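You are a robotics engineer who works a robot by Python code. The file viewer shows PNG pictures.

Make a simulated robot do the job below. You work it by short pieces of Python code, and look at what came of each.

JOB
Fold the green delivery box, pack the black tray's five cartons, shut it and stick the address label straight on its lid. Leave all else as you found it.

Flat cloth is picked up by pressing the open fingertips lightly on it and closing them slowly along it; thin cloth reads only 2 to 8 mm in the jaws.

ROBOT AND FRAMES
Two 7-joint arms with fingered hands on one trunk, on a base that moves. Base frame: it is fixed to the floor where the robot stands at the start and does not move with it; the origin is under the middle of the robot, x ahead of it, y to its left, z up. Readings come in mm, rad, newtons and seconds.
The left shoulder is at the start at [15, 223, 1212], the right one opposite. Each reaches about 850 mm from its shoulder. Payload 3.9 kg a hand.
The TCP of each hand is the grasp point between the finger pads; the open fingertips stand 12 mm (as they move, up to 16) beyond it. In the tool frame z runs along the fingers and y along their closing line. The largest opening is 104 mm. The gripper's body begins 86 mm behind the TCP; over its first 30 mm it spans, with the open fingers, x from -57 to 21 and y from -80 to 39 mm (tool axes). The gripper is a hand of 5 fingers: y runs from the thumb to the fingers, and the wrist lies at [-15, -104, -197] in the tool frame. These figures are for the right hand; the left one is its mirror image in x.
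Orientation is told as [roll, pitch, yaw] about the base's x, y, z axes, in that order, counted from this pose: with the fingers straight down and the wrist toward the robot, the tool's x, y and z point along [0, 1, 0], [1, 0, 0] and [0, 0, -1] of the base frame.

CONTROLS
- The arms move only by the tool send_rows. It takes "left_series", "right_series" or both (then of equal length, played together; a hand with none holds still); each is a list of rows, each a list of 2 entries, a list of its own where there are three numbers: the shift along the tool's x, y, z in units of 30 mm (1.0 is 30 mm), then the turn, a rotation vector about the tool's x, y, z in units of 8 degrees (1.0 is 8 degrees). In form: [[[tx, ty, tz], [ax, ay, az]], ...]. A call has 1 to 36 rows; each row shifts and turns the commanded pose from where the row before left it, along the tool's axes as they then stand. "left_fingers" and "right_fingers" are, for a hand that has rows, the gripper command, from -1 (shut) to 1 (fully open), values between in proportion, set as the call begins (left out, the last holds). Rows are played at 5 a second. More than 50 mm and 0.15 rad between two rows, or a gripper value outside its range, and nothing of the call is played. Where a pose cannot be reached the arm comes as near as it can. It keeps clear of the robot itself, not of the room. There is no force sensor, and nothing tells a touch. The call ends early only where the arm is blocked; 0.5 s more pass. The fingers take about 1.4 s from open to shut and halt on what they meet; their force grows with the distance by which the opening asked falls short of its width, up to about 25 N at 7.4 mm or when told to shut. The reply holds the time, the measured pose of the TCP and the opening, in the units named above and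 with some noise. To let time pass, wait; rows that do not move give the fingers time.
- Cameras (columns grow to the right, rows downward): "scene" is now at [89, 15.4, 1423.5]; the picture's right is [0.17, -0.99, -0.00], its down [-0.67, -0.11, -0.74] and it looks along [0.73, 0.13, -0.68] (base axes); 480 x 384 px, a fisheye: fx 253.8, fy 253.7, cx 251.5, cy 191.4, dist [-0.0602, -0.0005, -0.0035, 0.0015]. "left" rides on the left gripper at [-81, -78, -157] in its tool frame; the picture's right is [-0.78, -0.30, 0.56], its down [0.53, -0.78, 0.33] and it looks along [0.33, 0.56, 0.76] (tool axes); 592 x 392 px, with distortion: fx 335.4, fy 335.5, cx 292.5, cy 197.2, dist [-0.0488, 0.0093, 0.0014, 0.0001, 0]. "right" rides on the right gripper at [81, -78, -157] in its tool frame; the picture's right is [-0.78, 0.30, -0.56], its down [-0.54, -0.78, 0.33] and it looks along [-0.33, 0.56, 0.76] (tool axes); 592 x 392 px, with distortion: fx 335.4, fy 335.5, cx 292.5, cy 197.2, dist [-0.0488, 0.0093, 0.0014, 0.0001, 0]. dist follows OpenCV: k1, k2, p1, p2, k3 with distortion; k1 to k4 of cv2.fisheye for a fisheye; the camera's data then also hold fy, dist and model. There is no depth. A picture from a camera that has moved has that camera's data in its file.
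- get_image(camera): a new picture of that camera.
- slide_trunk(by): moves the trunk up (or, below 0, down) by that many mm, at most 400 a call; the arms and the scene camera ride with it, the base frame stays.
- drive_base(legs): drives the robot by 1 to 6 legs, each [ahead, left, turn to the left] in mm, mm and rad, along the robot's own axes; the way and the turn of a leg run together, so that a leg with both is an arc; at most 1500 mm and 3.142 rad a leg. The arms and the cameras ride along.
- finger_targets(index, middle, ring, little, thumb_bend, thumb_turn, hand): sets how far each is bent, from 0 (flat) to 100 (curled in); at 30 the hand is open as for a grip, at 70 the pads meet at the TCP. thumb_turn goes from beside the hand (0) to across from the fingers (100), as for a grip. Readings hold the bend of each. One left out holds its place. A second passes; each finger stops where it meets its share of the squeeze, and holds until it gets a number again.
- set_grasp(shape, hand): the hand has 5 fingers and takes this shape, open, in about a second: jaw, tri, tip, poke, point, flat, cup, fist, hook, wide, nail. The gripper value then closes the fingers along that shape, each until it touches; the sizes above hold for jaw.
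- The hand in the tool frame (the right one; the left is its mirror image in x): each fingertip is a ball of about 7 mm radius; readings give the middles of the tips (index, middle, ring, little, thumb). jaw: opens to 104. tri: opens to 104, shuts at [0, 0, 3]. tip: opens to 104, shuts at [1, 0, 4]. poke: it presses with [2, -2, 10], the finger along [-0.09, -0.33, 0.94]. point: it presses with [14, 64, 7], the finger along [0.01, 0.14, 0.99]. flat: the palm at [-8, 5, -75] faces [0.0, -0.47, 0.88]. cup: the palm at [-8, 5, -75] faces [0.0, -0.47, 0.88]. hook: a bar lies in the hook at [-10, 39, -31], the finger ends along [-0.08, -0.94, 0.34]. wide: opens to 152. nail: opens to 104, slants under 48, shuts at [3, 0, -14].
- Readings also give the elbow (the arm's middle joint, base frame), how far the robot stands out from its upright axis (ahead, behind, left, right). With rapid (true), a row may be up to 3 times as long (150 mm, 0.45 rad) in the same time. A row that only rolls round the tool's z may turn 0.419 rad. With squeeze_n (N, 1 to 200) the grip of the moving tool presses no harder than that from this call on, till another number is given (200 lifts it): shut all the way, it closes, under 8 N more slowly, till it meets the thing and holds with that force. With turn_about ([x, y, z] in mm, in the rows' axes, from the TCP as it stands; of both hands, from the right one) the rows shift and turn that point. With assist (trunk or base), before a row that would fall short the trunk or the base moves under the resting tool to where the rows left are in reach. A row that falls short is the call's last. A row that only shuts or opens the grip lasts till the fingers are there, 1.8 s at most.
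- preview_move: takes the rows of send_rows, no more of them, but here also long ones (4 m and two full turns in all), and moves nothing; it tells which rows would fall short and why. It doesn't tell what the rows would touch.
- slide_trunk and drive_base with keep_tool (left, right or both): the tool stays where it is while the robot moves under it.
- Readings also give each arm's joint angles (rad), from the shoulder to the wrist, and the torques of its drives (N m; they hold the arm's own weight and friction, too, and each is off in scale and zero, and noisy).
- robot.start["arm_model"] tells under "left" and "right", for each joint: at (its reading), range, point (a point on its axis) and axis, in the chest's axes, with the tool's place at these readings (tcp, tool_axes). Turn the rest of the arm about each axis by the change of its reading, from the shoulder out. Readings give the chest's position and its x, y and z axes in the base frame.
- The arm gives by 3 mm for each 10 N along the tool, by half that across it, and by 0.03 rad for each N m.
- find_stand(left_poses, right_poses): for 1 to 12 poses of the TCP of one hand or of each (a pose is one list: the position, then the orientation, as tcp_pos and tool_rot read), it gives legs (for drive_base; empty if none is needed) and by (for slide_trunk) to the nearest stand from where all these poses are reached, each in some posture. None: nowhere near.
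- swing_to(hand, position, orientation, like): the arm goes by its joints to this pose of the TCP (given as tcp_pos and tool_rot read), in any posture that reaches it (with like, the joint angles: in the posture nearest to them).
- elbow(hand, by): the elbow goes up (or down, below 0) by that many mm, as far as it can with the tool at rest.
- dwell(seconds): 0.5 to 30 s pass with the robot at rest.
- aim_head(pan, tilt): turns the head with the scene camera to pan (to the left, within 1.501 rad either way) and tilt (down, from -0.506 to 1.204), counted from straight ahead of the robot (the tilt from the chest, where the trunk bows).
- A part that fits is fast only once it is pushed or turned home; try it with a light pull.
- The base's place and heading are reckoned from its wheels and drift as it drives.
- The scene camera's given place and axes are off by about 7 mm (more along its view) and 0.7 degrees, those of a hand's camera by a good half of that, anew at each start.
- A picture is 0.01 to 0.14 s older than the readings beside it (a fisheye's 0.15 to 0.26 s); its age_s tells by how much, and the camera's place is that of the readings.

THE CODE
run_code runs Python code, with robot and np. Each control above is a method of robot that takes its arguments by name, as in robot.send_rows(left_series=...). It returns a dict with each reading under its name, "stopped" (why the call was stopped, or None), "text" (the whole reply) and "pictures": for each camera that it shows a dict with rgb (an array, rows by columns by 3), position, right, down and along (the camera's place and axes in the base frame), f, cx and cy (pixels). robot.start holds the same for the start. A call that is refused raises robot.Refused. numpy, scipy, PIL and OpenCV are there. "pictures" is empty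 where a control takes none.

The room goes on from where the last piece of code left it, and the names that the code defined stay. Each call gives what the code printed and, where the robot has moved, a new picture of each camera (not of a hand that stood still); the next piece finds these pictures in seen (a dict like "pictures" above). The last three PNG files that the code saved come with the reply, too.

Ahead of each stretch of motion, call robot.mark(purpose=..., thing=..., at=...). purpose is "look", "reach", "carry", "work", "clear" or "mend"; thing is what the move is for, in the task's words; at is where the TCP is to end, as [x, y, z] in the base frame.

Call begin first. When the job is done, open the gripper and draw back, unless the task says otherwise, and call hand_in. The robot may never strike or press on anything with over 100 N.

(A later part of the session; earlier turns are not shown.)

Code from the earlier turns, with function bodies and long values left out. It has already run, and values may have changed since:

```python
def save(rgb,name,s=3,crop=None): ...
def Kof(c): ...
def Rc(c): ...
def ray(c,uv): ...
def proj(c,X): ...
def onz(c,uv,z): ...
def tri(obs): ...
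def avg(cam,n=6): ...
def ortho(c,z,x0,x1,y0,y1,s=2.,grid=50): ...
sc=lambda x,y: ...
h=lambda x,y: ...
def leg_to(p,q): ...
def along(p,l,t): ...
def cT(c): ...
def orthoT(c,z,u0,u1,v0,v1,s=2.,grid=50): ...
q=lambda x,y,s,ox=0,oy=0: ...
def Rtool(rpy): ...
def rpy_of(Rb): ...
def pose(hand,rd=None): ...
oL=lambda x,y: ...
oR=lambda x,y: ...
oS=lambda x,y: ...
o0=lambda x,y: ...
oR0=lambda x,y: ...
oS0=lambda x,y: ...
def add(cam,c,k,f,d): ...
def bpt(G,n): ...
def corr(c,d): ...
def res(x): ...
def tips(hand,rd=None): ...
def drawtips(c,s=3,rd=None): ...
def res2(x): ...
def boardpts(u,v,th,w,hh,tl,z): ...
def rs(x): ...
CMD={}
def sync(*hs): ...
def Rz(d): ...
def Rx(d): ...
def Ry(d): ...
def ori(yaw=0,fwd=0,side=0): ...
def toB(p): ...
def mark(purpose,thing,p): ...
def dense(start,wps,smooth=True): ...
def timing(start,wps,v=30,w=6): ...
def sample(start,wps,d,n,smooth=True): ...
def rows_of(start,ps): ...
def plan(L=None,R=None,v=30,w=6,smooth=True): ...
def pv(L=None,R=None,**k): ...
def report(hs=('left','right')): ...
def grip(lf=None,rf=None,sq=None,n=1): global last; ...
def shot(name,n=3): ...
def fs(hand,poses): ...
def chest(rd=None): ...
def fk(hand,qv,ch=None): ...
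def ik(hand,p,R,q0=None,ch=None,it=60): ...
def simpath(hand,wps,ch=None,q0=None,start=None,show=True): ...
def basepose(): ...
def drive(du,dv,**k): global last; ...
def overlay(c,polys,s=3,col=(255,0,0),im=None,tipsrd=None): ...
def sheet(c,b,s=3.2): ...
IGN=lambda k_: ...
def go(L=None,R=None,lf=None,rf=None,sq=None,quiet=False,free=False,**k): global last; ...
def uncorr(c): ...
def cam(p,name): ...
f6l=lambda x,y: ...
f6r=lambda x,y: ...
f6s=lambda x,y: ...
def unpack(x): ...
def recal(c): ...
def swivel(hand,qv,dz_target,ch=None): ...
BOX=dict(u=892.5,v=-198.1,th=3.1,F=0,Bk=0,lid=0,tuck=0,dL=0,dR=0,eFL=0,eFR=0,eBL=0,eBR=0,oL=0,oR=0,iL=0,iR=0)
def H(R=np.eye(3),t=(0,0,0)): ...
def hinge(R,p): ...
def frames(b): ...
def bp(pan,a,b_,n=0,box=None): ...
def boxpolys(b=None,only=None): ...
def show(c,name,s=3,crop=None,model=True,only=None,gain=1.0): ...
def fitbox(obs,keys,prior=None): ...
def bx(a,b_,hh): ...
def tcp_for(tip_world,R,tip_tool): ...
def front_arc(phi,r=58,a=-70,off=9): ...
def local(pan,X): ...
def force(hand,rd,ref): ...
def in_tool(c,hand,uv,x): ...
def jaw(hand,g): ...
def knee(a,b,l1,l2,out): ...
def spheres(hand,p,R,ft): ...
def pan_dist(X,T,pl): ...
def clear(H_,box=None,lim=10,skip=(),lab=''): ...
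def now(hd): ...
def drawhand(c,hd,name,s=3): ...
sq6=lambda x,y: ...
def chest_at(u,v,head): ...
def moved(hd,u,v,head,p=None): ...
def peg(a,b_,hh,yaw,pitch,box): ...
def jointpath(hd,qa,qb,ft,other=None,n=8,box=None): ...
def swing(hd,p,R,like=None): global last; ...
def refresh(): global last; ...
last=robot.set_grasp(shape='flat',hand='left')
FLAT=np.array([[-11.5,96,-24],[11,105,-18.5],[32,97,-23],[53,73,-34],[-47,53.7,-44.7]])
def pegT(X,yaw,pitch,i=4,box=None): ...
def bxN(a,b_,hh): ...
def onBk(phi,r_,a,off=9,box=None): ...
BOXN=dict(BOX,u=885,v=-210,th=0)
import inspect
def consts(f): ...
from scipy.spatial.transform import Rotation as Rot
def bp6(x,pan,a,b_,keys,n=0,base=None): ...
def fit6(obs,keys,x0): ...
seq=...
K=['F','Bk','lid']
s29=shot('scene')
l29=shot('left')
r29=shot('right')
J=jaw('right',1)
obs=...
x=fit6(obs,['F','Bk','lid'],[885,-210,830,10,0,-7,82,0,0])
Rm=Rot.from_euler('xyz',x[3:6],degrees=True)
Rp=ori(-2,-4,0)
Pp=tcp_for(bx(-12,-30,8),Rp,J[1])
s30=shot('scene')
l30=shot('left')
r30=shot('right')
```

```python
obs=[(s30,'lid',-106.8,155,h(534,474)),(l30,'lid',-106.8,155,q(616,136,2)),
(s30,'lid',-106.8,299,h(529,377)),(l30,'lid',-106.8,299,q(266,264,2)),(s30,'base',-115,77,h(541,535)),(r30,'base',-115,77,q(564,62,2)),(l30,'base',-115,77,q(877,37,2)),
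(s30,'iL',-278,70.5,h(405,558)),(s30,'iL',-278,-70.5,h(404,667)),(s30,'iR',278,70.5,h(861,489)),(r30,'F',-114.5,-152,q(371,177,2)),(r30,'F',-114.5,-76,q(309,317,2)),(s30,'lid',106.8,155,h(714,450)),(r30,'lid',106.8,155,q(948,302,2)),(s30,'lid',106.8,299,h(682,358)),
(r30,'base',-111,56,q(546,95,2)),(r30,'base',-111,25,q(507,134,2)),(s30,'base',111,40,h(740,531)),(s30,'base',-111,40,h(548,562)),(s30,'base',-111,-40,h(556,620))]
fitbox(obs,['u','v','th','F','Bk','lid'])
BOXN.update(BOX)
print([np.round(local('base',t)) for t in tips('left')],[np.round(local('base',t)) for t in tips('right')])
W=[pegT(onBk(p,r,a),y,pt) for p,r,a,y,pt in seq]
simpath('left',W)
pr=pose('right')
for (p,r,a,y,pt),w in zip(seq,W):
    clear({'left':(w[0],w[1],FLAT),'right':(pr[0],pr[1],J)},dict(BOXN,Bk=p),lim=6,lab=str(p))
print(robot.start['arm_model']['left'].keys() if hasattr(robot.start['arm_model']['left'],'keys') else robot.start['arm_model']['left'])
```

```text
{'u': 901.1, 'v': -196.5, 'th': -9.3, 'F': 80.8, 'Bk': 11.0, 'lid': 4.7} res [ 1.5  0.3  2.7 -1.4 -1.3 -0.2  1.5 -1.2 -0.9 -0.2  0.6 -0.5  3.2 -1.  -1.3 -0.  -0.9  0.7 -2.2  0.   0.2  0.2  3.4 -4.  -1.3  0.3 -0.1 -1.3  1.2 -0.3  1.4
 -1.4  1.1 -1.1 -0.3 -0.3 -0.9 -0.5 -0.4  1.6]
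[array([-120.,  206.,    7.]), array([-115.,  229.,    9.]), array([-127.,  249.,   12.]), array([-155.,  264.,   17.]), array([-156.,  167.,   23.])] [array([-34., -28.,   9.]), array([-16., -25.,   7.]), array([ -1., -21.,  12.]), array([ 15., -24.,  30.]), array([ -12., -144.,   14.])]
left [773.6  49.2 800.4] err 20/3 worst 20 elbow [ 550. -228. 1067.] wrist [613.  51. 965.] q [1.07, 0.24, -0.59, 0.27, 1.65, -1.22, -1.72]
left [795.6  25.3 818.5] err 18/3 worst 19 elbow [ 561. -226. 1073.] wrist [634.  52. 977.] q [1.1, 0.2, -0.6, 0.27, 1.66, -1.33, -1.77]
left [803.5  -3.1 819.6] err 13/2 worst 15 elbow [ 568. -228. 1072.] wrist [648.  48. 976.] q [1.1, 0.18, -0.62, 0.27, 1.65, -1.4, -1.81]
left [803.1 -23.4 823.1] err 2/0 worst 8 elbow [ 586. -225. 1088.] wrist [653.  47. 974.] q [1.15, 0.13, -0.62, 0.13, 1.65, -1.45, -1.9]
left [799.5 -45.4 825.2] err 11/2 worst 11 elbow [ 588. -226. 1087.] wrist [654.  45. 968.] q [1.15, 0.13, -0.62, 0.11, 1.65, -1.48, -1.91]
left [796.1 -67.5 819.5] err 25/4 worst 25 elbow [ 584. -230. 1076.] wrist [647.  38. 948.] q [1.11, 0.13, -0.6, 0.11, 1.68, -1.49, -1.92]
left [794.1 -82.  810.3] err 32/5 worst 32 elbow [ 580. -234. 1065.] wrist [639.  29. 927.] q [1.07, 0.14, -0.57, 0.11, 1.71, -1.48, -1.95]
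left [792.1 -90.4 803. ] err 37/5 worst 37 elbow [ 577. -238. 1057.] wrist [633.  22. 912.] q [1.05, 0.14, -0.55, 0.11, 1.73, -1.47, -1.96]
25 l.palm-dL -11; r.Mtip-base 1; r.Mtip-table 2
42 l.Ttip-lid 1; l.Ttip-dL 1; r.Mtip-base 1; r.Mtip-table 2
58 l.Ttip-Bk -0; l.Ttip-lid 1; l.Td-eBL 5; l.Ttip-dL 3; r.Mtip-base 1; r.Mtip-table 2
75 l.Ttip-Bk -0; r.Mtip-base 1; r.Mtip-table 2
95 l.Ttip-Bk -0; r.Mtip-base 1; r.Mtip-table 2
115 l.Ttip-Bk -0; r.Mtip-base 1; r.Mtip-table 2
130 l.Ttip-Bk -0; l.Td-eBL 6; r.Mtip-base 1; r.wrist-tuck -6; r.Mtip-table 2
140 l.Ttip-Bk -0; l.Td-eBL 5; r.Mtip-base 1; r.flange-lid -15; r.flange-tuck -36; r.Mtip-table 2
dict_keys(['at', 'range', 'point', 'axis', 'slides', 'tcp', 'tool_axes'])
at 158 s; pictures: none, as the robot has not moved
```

```python
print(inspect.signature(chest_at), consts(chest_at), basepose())
print({k:np.round(v,2).tolist() for k,v in robot.start['arm_model']['left'].items() if k=='range'})
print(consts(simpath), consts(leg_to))
print([k for k in last.keys()])
```

```text
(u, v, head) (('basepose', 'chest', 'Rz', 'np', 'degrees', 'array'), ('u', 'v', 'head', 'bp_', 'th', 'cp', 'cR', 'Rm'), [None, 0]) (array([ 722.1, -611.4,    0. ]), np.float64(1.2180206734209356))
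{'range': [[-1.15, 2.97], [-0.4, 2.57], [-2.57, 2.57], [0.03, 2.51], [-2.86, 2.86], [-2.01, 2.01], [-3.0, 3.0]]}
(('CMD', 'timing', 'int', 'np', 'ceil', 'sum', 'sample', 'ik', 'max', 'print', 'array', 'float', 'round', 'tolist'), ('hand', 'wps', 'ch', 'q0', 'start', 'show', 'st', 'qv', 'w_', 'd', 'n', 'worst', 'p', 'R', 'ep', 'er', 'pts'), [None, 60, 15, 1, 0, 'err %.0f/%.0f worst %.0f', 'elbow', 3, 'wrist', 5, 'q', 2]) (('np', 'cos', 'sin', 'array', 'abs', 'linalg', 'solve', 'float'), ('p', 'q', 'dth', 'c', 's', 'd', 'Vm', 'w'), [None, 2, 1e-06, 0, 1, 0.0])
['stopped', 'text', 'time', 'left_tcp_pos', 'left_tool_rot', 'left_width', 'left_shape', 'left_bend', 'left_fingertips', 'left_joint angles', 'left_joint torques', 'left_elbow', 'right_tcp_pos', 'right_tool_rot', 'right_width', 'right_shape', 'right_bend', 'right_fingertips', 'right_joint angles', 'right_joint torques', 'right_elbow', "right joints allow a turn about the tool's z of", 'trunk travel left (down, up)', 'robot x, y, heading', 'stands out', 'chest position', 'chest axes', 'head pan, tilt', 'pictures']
at 158 s; pictures: none, as the robot has not moved
```

```python
print(last['trunk travel left (down, up)'], last['stands out'])
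for d in (50,65):
  for hd in (1.218,):
    ch=chest_at(722.1+d*np.cos(1.218),-611.4+d*np.sin(1.218),hd)
    print(d); simpath('left',[CMD['left']]+W,ch=ch); simpath('right',[CMD['right']],ch=ch)
```

```text
[-325.0, 67.0] [692.0, 352.0, 418.0, 436.0]
50
left [730.6  31.7 784.5] err 0/0 worst 0 elbow [ 478. -224. 1061.] wrist [575.  39. 945.] q [-1.08, 0.32, 1.05, 1.49, 2.14, -0.98, -1.6]
left [773.6  49.2 800.4] err 0/0 worst 0 elbow [ 501. -182. 1058.] wrist [615.  79. 956.] q [-1.03, 0.46, 1.04, 1.42, 2.17, -1.08, -1.63]
left [795.6  25.3 818.5] err 0/0 worst 0 elbow [ 502. -176. 1062.] wrist [638.  78. 968.] q [-1.04, 0.48, 1.04, 1.48, 2.18, -1.15, -1.65]
left [803.5  -3.1 819.6] err 0/0 worst 0 elbow [ 499. -178. 1065.] wrist [652.  66. 969.] q [-1.05, 0.47, 1.01, 1.55, 2.17, -1.18, -1.67]
left [803.1 -23.4 823.1] err 0/0 worst 0 elbow [ 492. -187. 1068.] wrist [654.  51. 973.] q [-1.08, 0.44, 1.01, 1.62, 2.16, -1.18, -1.67]
left [799.5 -45.4 825.2] err 0/0 worst 0 elbow [ 481. -203. 1072.] wrist [651.  29. 975.] q [-1.1, 0.39, 1.0, 1.71, 2.15, -1.15, -1.66]
left [796.1 -67.5 819.5] err 0/0 worst 0 elbow [ 473. -229. 1066.] wrist [640.   3. 963.] q [-1.1, 0.3, 0.98, 1.76, 2.15, -1.12, -1.68]
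left [794.1 -82.  810.3] err 0/0 worst 0 elbow [ 471. -249. 1057.] wrist [631. -16. 948.] q [-1.08, 0.24, 0.96, 1.77, 2.15, -1.11, -1.71]
left [792.1 -90.4 803. ] err 0/0 worst 0 elbow [ 470. -263. 1052.] wrist [624. -29. 938.] q [-1.07, 0.2, 0.95, 1.78, 2.15, -1.09, -1.73]
right [ 869.  -282.   831.1] err 0/0 worst 0 elbow [1007. -648. 1045.] wrist [ 881. -373. 1035.] q [1.02, -0.34, -1.81, 1.63, 0.73, -1.08, 0.6]
65
left [730.6  31.7 784.5] err 0/0 worst 0 elbow [ 483. -232. 1046.] wrist [575.  39. 945.] q [-1.03, 0.24, 1.1, 1.53, 2.04, -1.04, -1.57]
left [773.6  49.2 800.4] err 0/0 worst 0 elbow [ 503. -189. 1044.] wrist [615.  79. 956.] q [-0.99, 0.38, 1.09, 1.47, 2.07, -1.13, -1.59]
left [795.6  25.3 818.5] err 0/0 worst 0 elbow [ 505. -183. 1047.] wrist [638.  78. 968.] q [-1.0, 0.41, 1.09, 1.53, 2.09, -1.2, -1.61]
left [803.5  -3.1 819.6] err 0/0 worst 0 elbow [ 502. -185. 1049.] wrist [652.  66. 969.] q [-1.01, 0.4, 1.06, 1.6, 2.08, -1.23, -1.63]
left [803.1 -23.4 823.1] err 0/0 worst 0 elbow [ 495. -195. 1052.] wrist [654.  51. 973.] q [-1.03, 0.37, 1.05, 1.67, 2.08, -1.23, -1.63]
left [799.5 -45.4 825.2] err 0/0 worst 0 elbow [ 485. -212. 1055.] wrist [651.  29. 975.] q [-1.06, 0.31, 1.04, 1.75, 2.06, -1.2, -1.62]
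left [796.1 -67.5 819.5] err 0/0 worst 0 elbow [ 479. -239. 1050.] wrist [640.   3. 963.] q [-1.05, 0.23, 1.02, 1.8, 2.06, -1.18, -1.64]
left [794.1 -82.  810.3] err 0/0 worst 0 elbow [ 478. -260. 1042.] wrist [631. -16. 948.] q [-1.03, 0.16, 1.0, 1.81, 2.07, -1.17, -1.67]
left [792.1 -90.4 803. ] err 0/0 worst 0 elbow [ 478. -275. 1038.] wrist [624. -29. 938.] q [-1.02, 0.11, 0.99, 1.81, 2.06, -1.15, -1.7]
right [ 869.  -282.   831.1] err 0/0 worst 0 elbow [1034. -629. 1089.] wrist [ 881. -373. 1035.] q [1.19, -0.36, -1.93, 1.69, 0.77, -0.98, 0.79]
at 158 s; pictures: none, as the robot has not moved
```

```python
for d in (50,65):
    ch=chest_at(722.1+d*np.cos(1.218),-611.4+d*np.sin(1.218),69.8)
    print(d); simpath('left',[CMD['left']]+W,ch=ch); simpath('right',[CMD['right']],ch=ch)
```

```text
50
left [730.6  31.7 784.5] err 0/0 worst 0 elbow [ 457. -236.  997.] wrist [575.  38. 945.] q [0.71, 0.51, -0.57, 0.95, 1.63, -1.1, -1.35]
left [773.6  49.2 800.4] err 0/0 worst 0 elbow [ 523. -200. 1029.] wrist [615.  79. 956.] q [0.92, 0.35, -0.6, 0.59, 1.67, -1.24, -1.58]
left [795.6  25.3 818.5] err 0/0 worst 0 elbow [ 531. -199. 1032.] wrist [638.  78. 968.] q [0.93, 0.32, -0.61, 0.62, 1.69, -1.33, -1.61]
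left [803.5  -3.1 819.6] err 0/0 worst 0 elbow [ 526. -205. 1023.] wrist [652.  66. 969.] q [0.89, 0.33, -0.63, 0.72, 1.69, -1.38, -1.6]
left [803.1 -23.4 823.1] err 0/0 worst 0 elbow [ 511. -214. 1011.] wrist [654.  51. 973.] q [0.84, 0.37, -0.64, 0.86, 1.69, -1.39, -1.54]
left [799.5 -45.4 825.2] err 0/0 worst 0 elbow [ 489. -227.  998.] wrist [651.  29. 975.] q [0.76, 0.42, -0.63, 1.03, 1.69, -1.36, -1.46]
left [796.1 -67.5 819.5] err 0/0 worst 0 elbow [ 468. -246.  983.] wrist [640.   3. 963.] q [0.66, 0.46, -0.61, 1.17, 1.7, -1.3, -1.42]
left [794.1 -82.  810.3] err 0/0 worst 0 elbow [ 456. -262.  971.] wrist [631. -15. 948.] q [0.59, 0.48, -0.58, 1.23, 1.72, -1.25, -1.41]
left [792.1 -90.4 803. ] err 0/0 worst 0 elbow [ 447. -273.  964.] wrist [624. -29. 938.] q [0.53, 0.5, -0.57, 1.27, 1.72, -1.2, -1.41]
right [ 869.  -282.   831.1] err 0/0 worst 0 elbow [1175. -430. 1078.] wrist [ 881. -373. 1035.] q [1.13, 0.52, -1.81, 2.22, 0.4, -1.43, 1.54]
65
left [730.6  31.7 784.5] err 0/0 worst 0 elbow [ 447. -232.  991.] wrist [575.  39. 945.] q [0.66, 0.55, -0.57, 1.05, 1.63, -1.08, -1.31]
left [773.6  49.2 800.4] err 0/0 worst 0 elbow [ 506. -198. 1015.] wrist [615.  79. 956.] q [0.84, 0.4, -0.6, 0.75, 1.67, -1.22, -1.5]
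left [795.6  25.3 818.5] err 0/0 worst 0 elbow [ 515. -195. 1018.] wrist [638.  78. 968.] q [0.86, 0.37, -0.62, 0.77, 1.69, -1.31, -1.54]
left [803.5  -3.1 819.6] err 0/0 worst 0 elbow [ 512. -200. 1011.] wrist [652.  66. 969.] q [0.83, 0.38, -0.64, 0.86, 1.69, -1.36, -1.54]
left [803.1 -23.4 823.1] err 0/0 worst 0 elbow [ 499. -208. 1003.] wrist [654.  51. 973.] q [0.79, 0.41, -0.64, 0.97, 1.7, -1.37, -1.5]
left [799.5 -45.4 825.2] err 0/0 worst 0 elbow [ 479. -221.  992.] wrist [651.  29. 975.] q [0.72, 0.46, -0.64, 1.12, 1.69, -1.34, -1.43]
left [796.1 -67.5 819.5] err 0/0 worst 0 elbow [ 459. -240.  979.] wrist [640.   3. 963.] q [0.62, 0.5, -0.61, 1.25, 1.71, -1.28, -1.39]
left [794.1 -82.  810.3] err 0/0 worst 0 elbow [ 448. -256.  968.] wrist [631. -15. 948.] q [0.55, 0.52, -0.59, 1.31, 1.72, -1.22, -1.39]
left [792.1 -90.4 803. ] err 0/0 worst 0 elbow [ 439. -268.  962.] wrist [624. -29. 938.] q [0.49, 0.53, -0.57, 1.35, 1.72, -1.18, -1.38]
right [ 869.  -282.   831.1] err 0/0 worst 0 elbow [1178. -417. 1073.] wrist [ 881. -373. 1035.] q [1.12, 0.51, -1.82, 2.26, 0.37, -1.47, 1.57]
at 158 s; pictures: none, as the robot has not moved
```

```python
mark('reach','back wall of the box',CMD['left'][0])
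last=robot.drive_base(legs=[[50,0,0]],keep_tool='both')
print(last['stopped'],basepose()); report()
s31=shot('scene'); l31=shot('left'); r31=shot('right')
show(s31,'s31.png',5,crop=(120,110,380,300)); show(l31,'l31.png',2); show(r31,'r31.png',2)
```

```text
None (array([ 733. , -564.6,    0. ]), np.float64(1.2210206734209355))
left at [730.1  29.9 785.6] err [-0.4 -1.8  1.1] rot err [-0.2  0.1  0.1] w 0.0 elbow [ 454.4 -237.1  995.1] tq [16.27, 5.54, 4.69, 4.47, 1.19, 0.18, 0.04]
right at [ 867.2 -278.3  836.9] err [-1.8  3.6  5.8] rot err [ 1.8 -0.2 -0.1] w 99.1 elbow [1175.3 -428.4 1077.4] tq [10.64, 1.83, 2.51, 0.71, 0.92, -0.26, -0.09]
at 160 s; pictures: scene, s31.png, l31.png, r31.png
```

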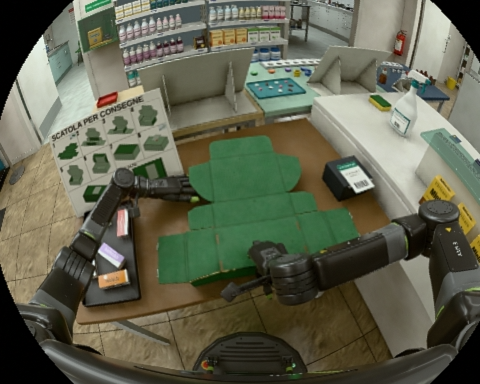

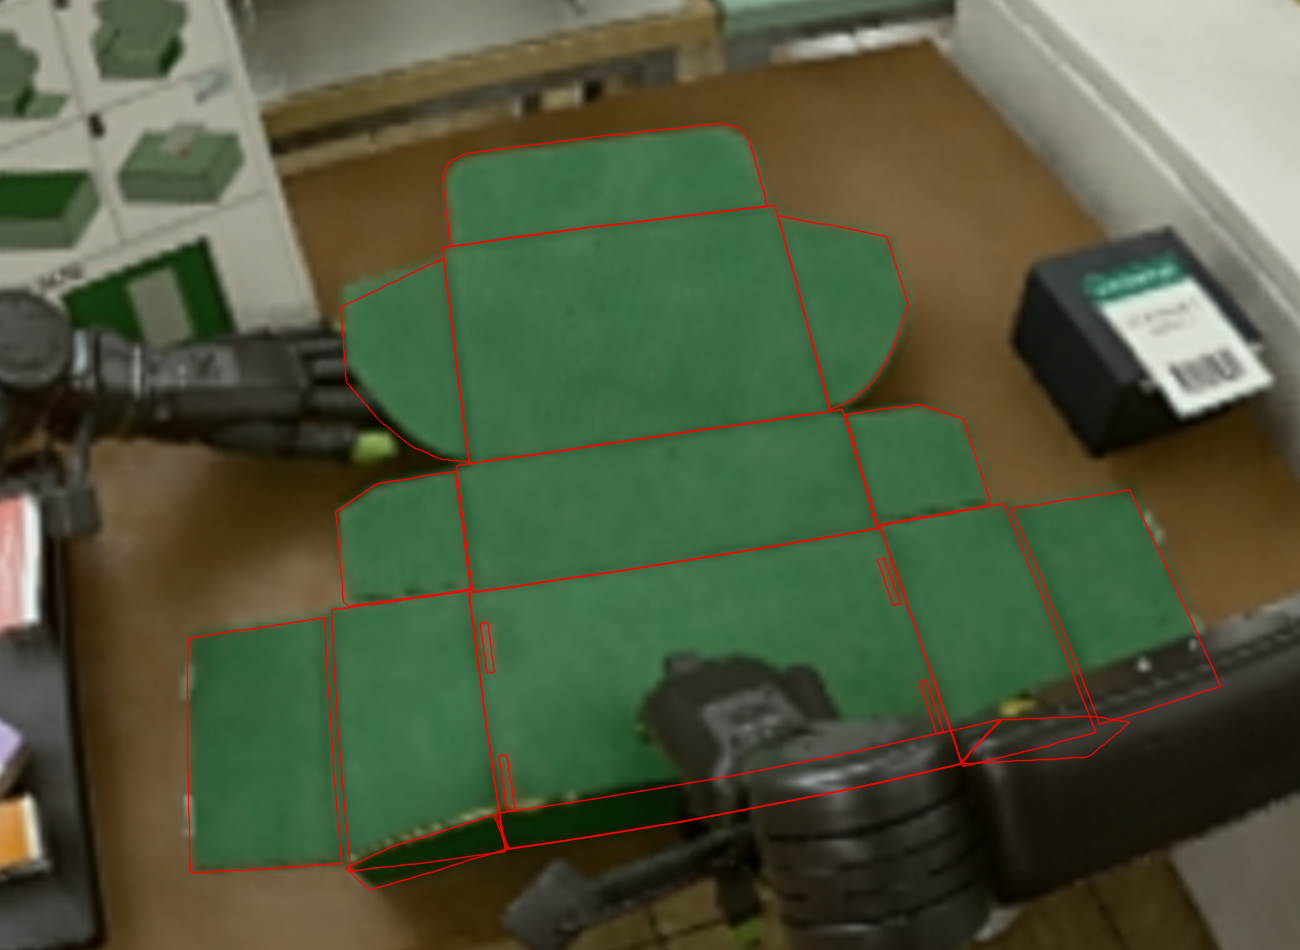

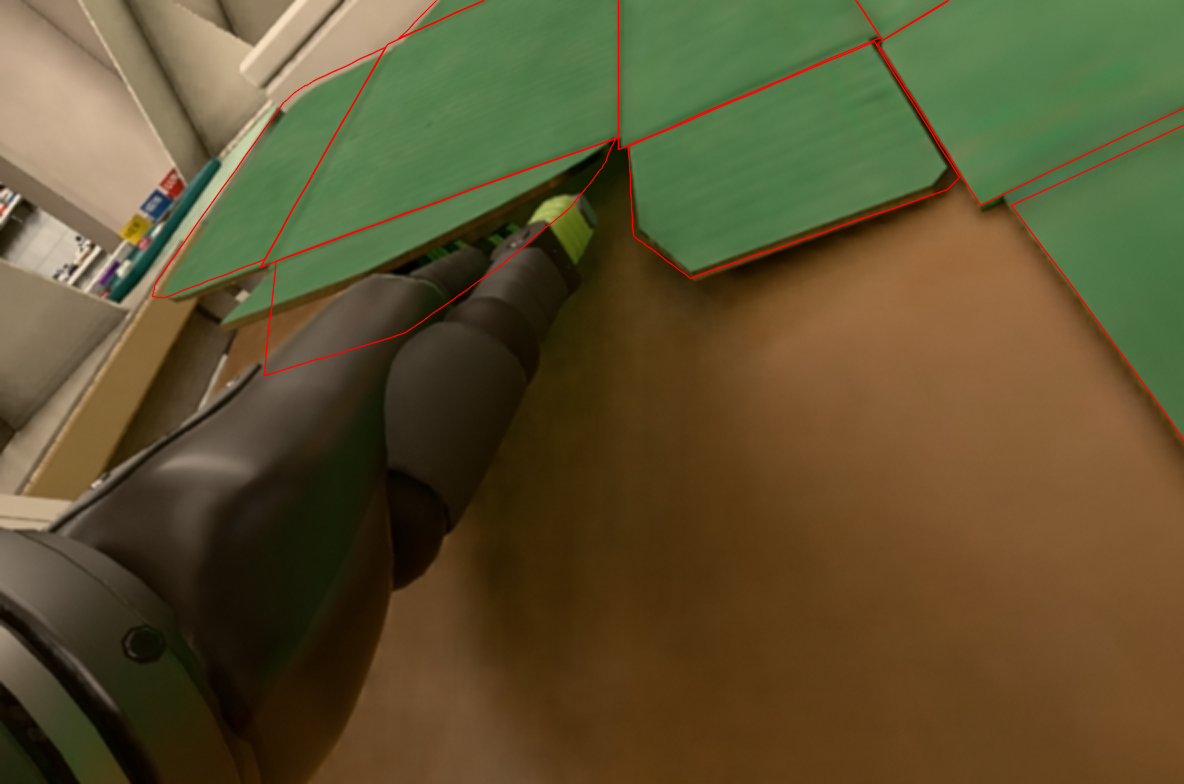

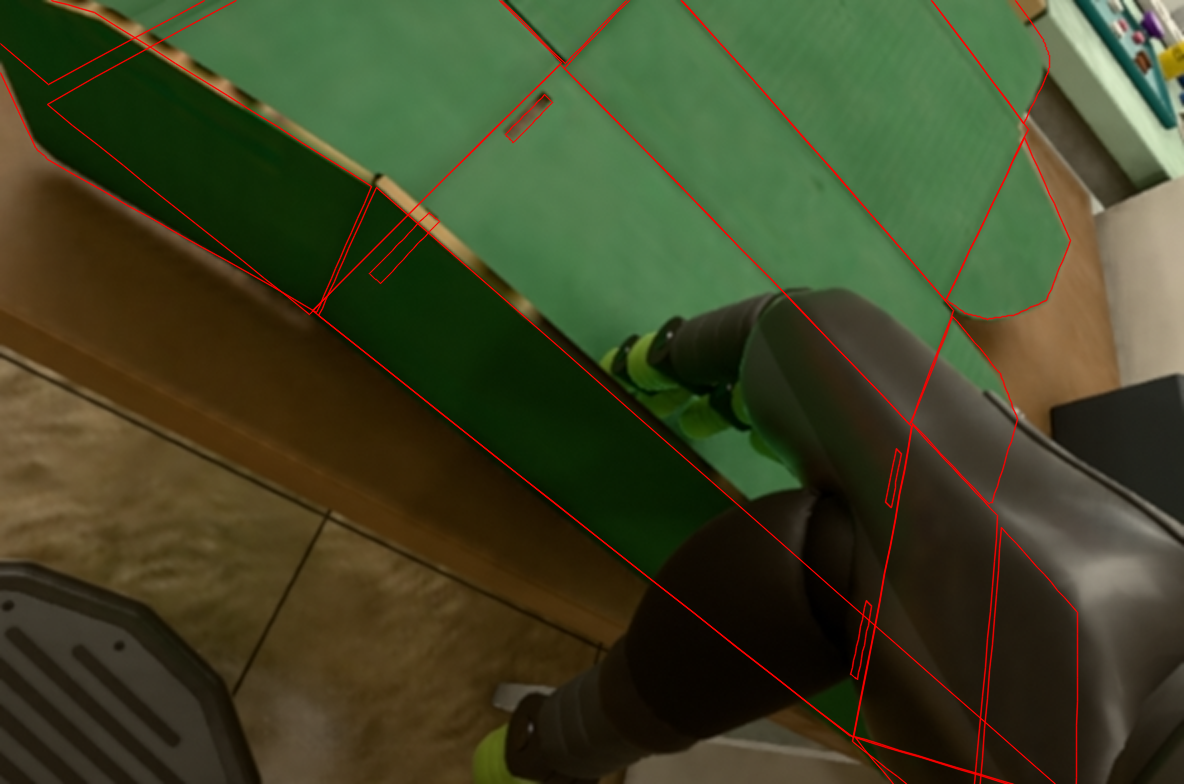

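```python
BOX.update(u=900.3,v=-197.2); BOXN.update(BOX)
W=[pegT(onBk(p,r,a),y,pt) for p,r,a,y,pt in seq]
mark('work','raise the back wall',W[4][0])
PinR=(Pp+[-1,1,-11],Rp)
go(L=W[:5],R=[PinR+(2,)],v=10,w=3)
s32=shot('scene'); l32=shot('left'); r32=shot('right')
BOX.update(Bk=95,lid=0)
show(s32,'s32.png',5,crop=(120,60,380,300)); show(l32,'l32.png',2); show(r32,'r32.png',2)
```

```text
left at [800.7 -46.  825.6] err [2.  0.1 0.4] rot err [-0.8  0.3  0.5] w 0.0 elbow [ 489.  -228.4  994.4] tq [14.88, 3.91, 3.27, 4.55, 1.01, -0.45, -0.08]
right at [ 866.1 -276.2  835.9] err [-1.8  4.8  8.8] rot err [ 2.4 -0.4 -0.2] w 103.7 elbow [1172.8 -427.8 1073.5] tq [14.72, 0.89, 5.37, 2.18, -0.28, 0.0, -0.07]
at 164 s; pictures: scene, right, left, s32.png, l32.png, r32.png
```

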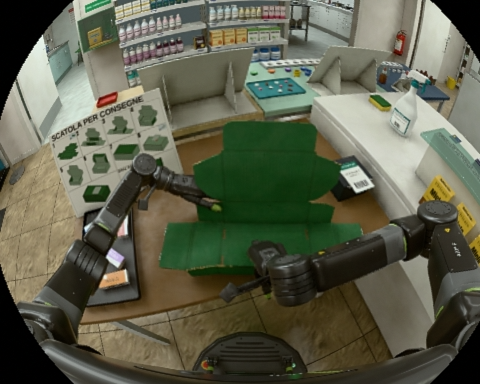

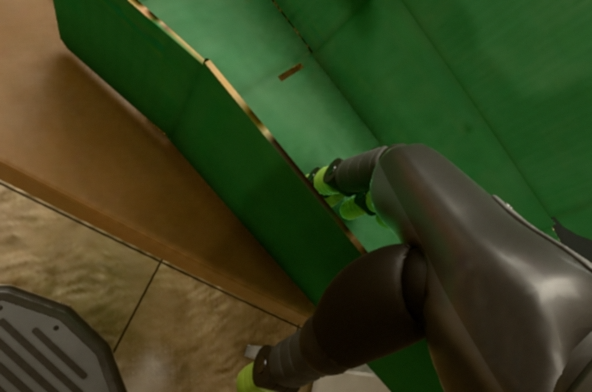

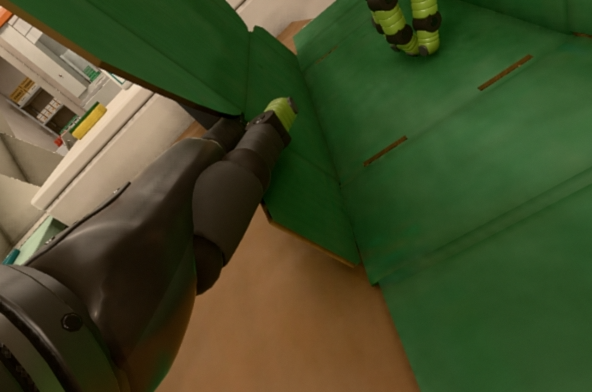

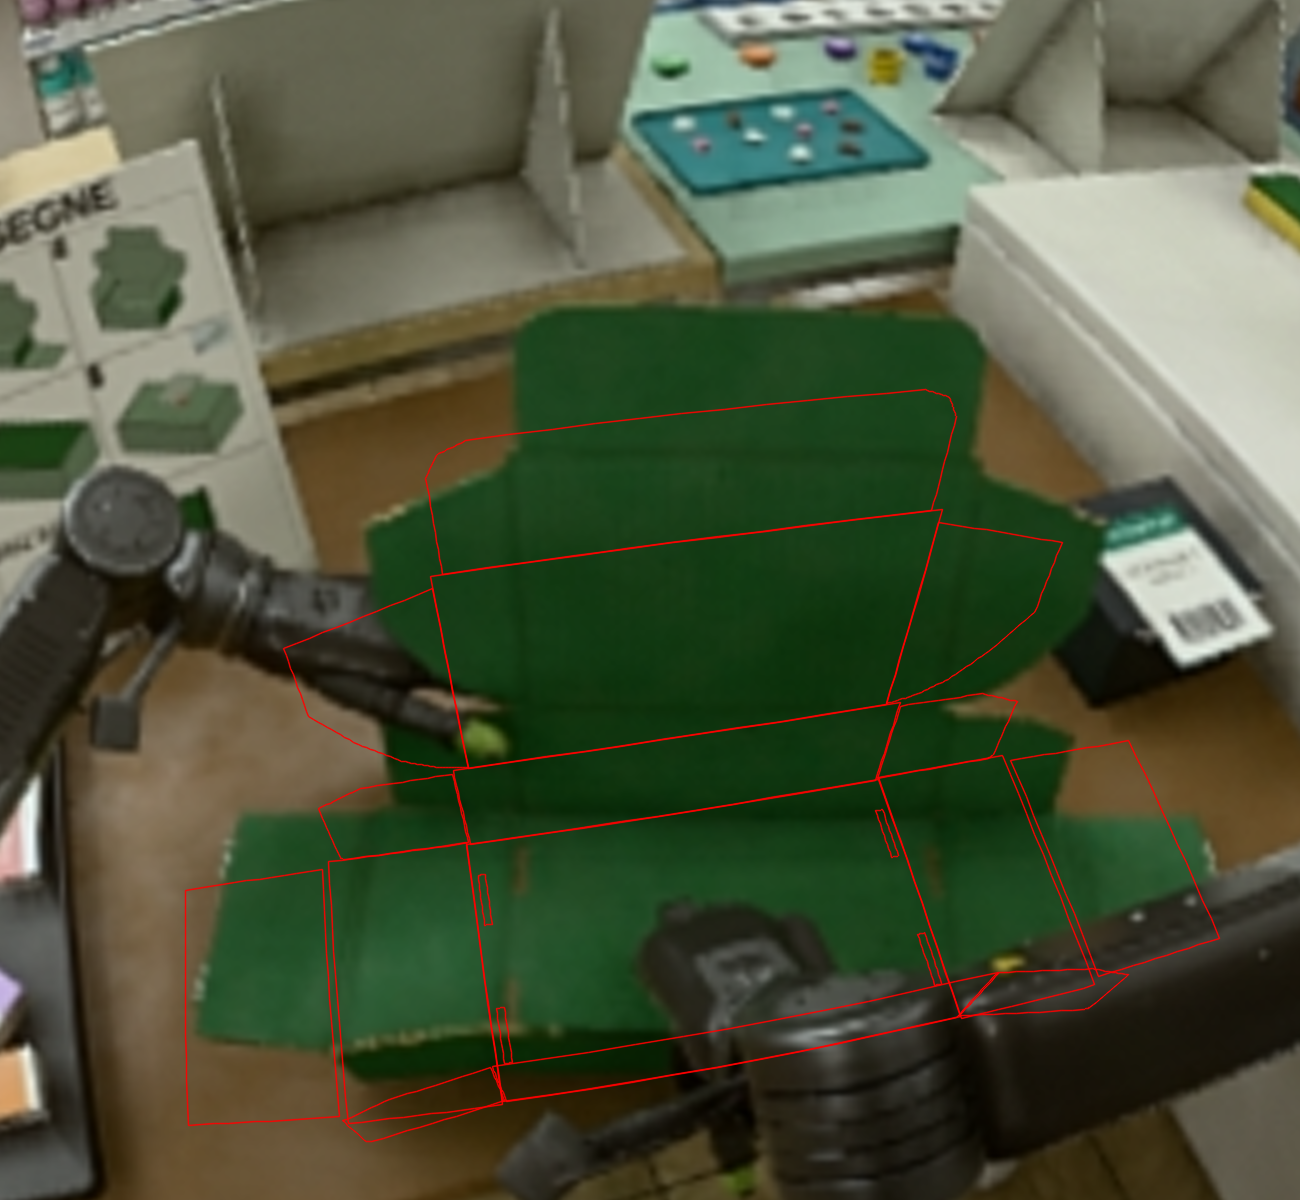

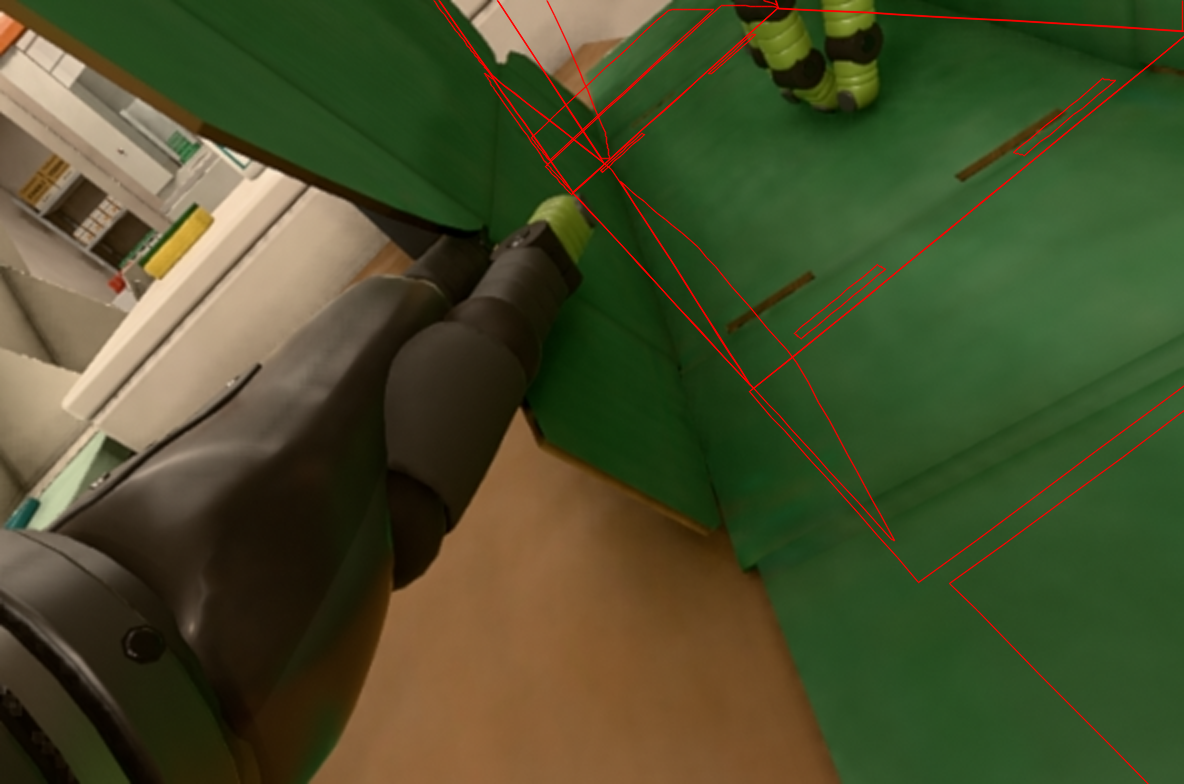

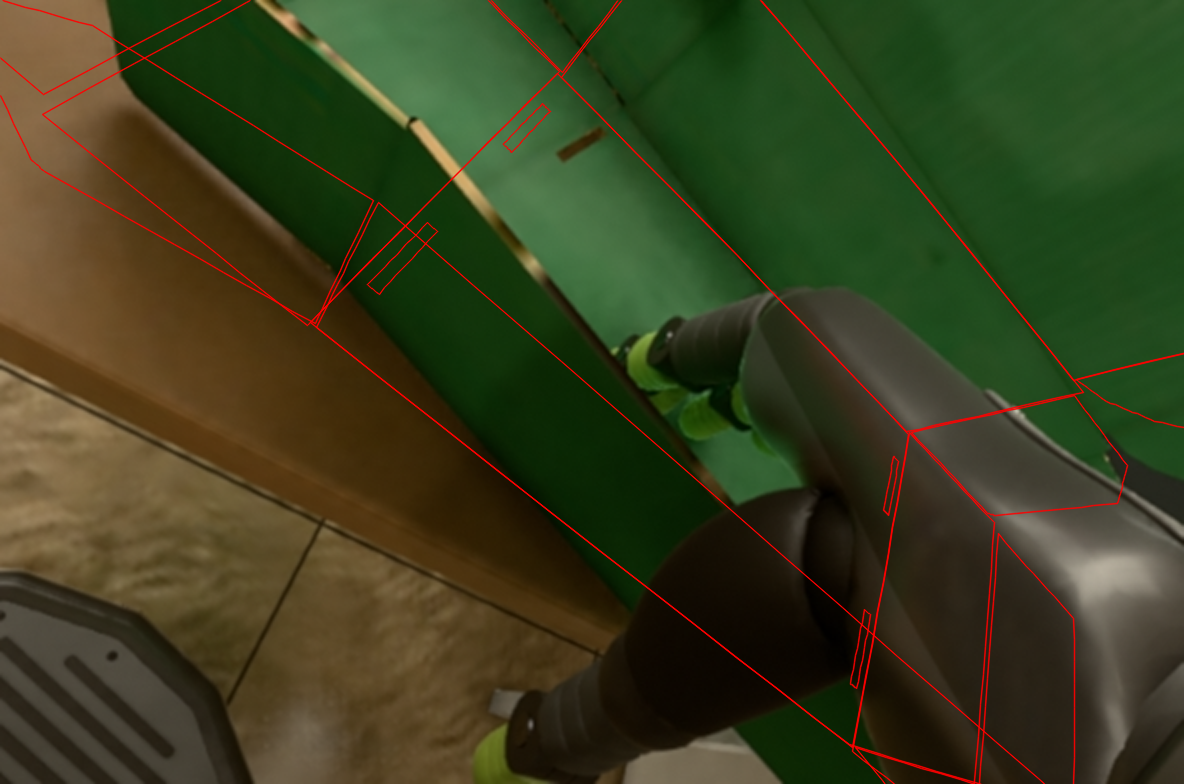

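```python
S=lambda x,y:q(x,y,5,120,60)
obs=[(s32,'lid',-106.8,299,S(515,455)),(s32,'lid',106.8,299,S(978,468)),(l32,'lid',-106.8,155,q(487,228,2)),(l32,'lid',106.8,155,q(503,60,2)),(s32,'lid',106.8,155,S(942,707)),
(r32,'base',-115,77,q(623,104,2)),(l32,'base',-115,77,q(681,371,2)),(s32,'iL',-278,70.5,S(240,817)),(s32,'iL',-278,-70.5,S(196,1036)),(s32,'iR',278,70.5,S(1197,818)),
(r32,'F',-114.5,-152,q(413,119,2)),(r32,'F',-114.5,-76,q(333,276,2)),(r32,'base',-111,56,q(602,132,2)),(r32,'base',-111,25,q(560,157,2)),
(l32,'base',-111,56,q(730,329,2)),(l32,'base',-111,25,q(812,276,2)),(l32,'base',-111,-25,q(958,178,2)),(l32,'base',-111,-56,q(1062,113,2)),
(l32,'eBL',-186.5,136.5,q(541,445,2)),(l32,'eBL',-186.5,81,q(710,531,2)),(l32,'dL',-174,218.3,q(198,127,2)),(s32,'dL',-174,270.4,S(366,528)),(s32,'eBR',186.5,136.5,S(1075,738))]
fitbox(obs,['u','v','th','F','Bk','lid','eBL','dL','eBR'])
print([np.round(local('Bk',t)) for t in tips('left')],[np.round(local('base',t)) for t in tips('left')],[np.round(local('base',t)) for t in tips('right')])
pl=pose('left'); pr=pose('right')
clear({'left':(pl[0],pl[1],FLAT),'right':(pr[0],pr[1],J)},lim=10)
print(now('right'),now('left'))
show(s32,'s32.png',5,crop=(120,60,380,300)); show(l32,'l32.png',2,gain=1.5)
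```

```text
{'u': 907.9, 'v': -207.9, 'th': -21.5, 'F': 82.7, 'Bk': 77.5, 'lid': -2.0, 'eBL': -2.0, 'dL': 12.2, 'eBR': -2.6} res [-1.5 -1.3  0.2 -1.4 -0.1 -0.9 -1.  -0.1 -0.5  1.3  0.6  3.5 -0.9  0.5 -0.7 -0.9 -1.9 -0.2  0.2  2.1 -0.1 -0.3  4.4  0.7  0.7  1.3 -0.6  2.  -0.1  1.1  0.6
  0.9  2.4  2.   1.9  1.5 -1.  -0.7  2.5  3.1  2.   0.8 -0.1 -1.8 -0.   0. ]
[array([-77., 140., -11.]), array([-68., 138., -35.]), array([-76., 149., -56.]), array([-100.,  157.,  -76.]), array([-121.,  142.,   19.])] [array([-77., 101.,  60.]), array([-68., 124.,  53.]), array([-76., 147.,  60.]), array([-100.,  167.,   63.]), array([-121.,   72.,   69.])] [array([-40., -26.,   9.]), array([-23., -19.,   8.]), array([ -9., -13.,  12.]), array([  8., -11.,  33.]), array([   6., -135.,   13.])]
 l.Ip-Bk -2; l.Id-lid -1; (Ip 1); l.Tp-eBL -5; l.Id-dL -1; (Ip -1); r.Mtip-base 1; r.Mtip-table 3
(array([ 866.1, -276.2,  835.9]), array([[-1.,  0.,  0.],
       [ 0.,  1., -0.],
       [-0., -0., -1.]]), [[7.7, 58.3, 2.8], [-11.0, 59.7, 4.1], [-26.4, 60.6, 0.2], [-43.1, 55.8, -19.9], [0.4, -59.8, 2.5]]) (array([800.7, -46. , 825.6]), array([[ 0.4,  0.9,  0.3],
       [ 0.9, -0.3, -0.1],
       [-0. ,  0.3, -0.9]]), [[-12.6, 95.9, -24.6], [10.6, 102.9, -14.8], [33.5, 97.9, -24.4], [54.4, 76.5, -35.9], [-41.1, 57.2, -47.8]])
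at 164 s; pictures: s32.png, l32.png
```

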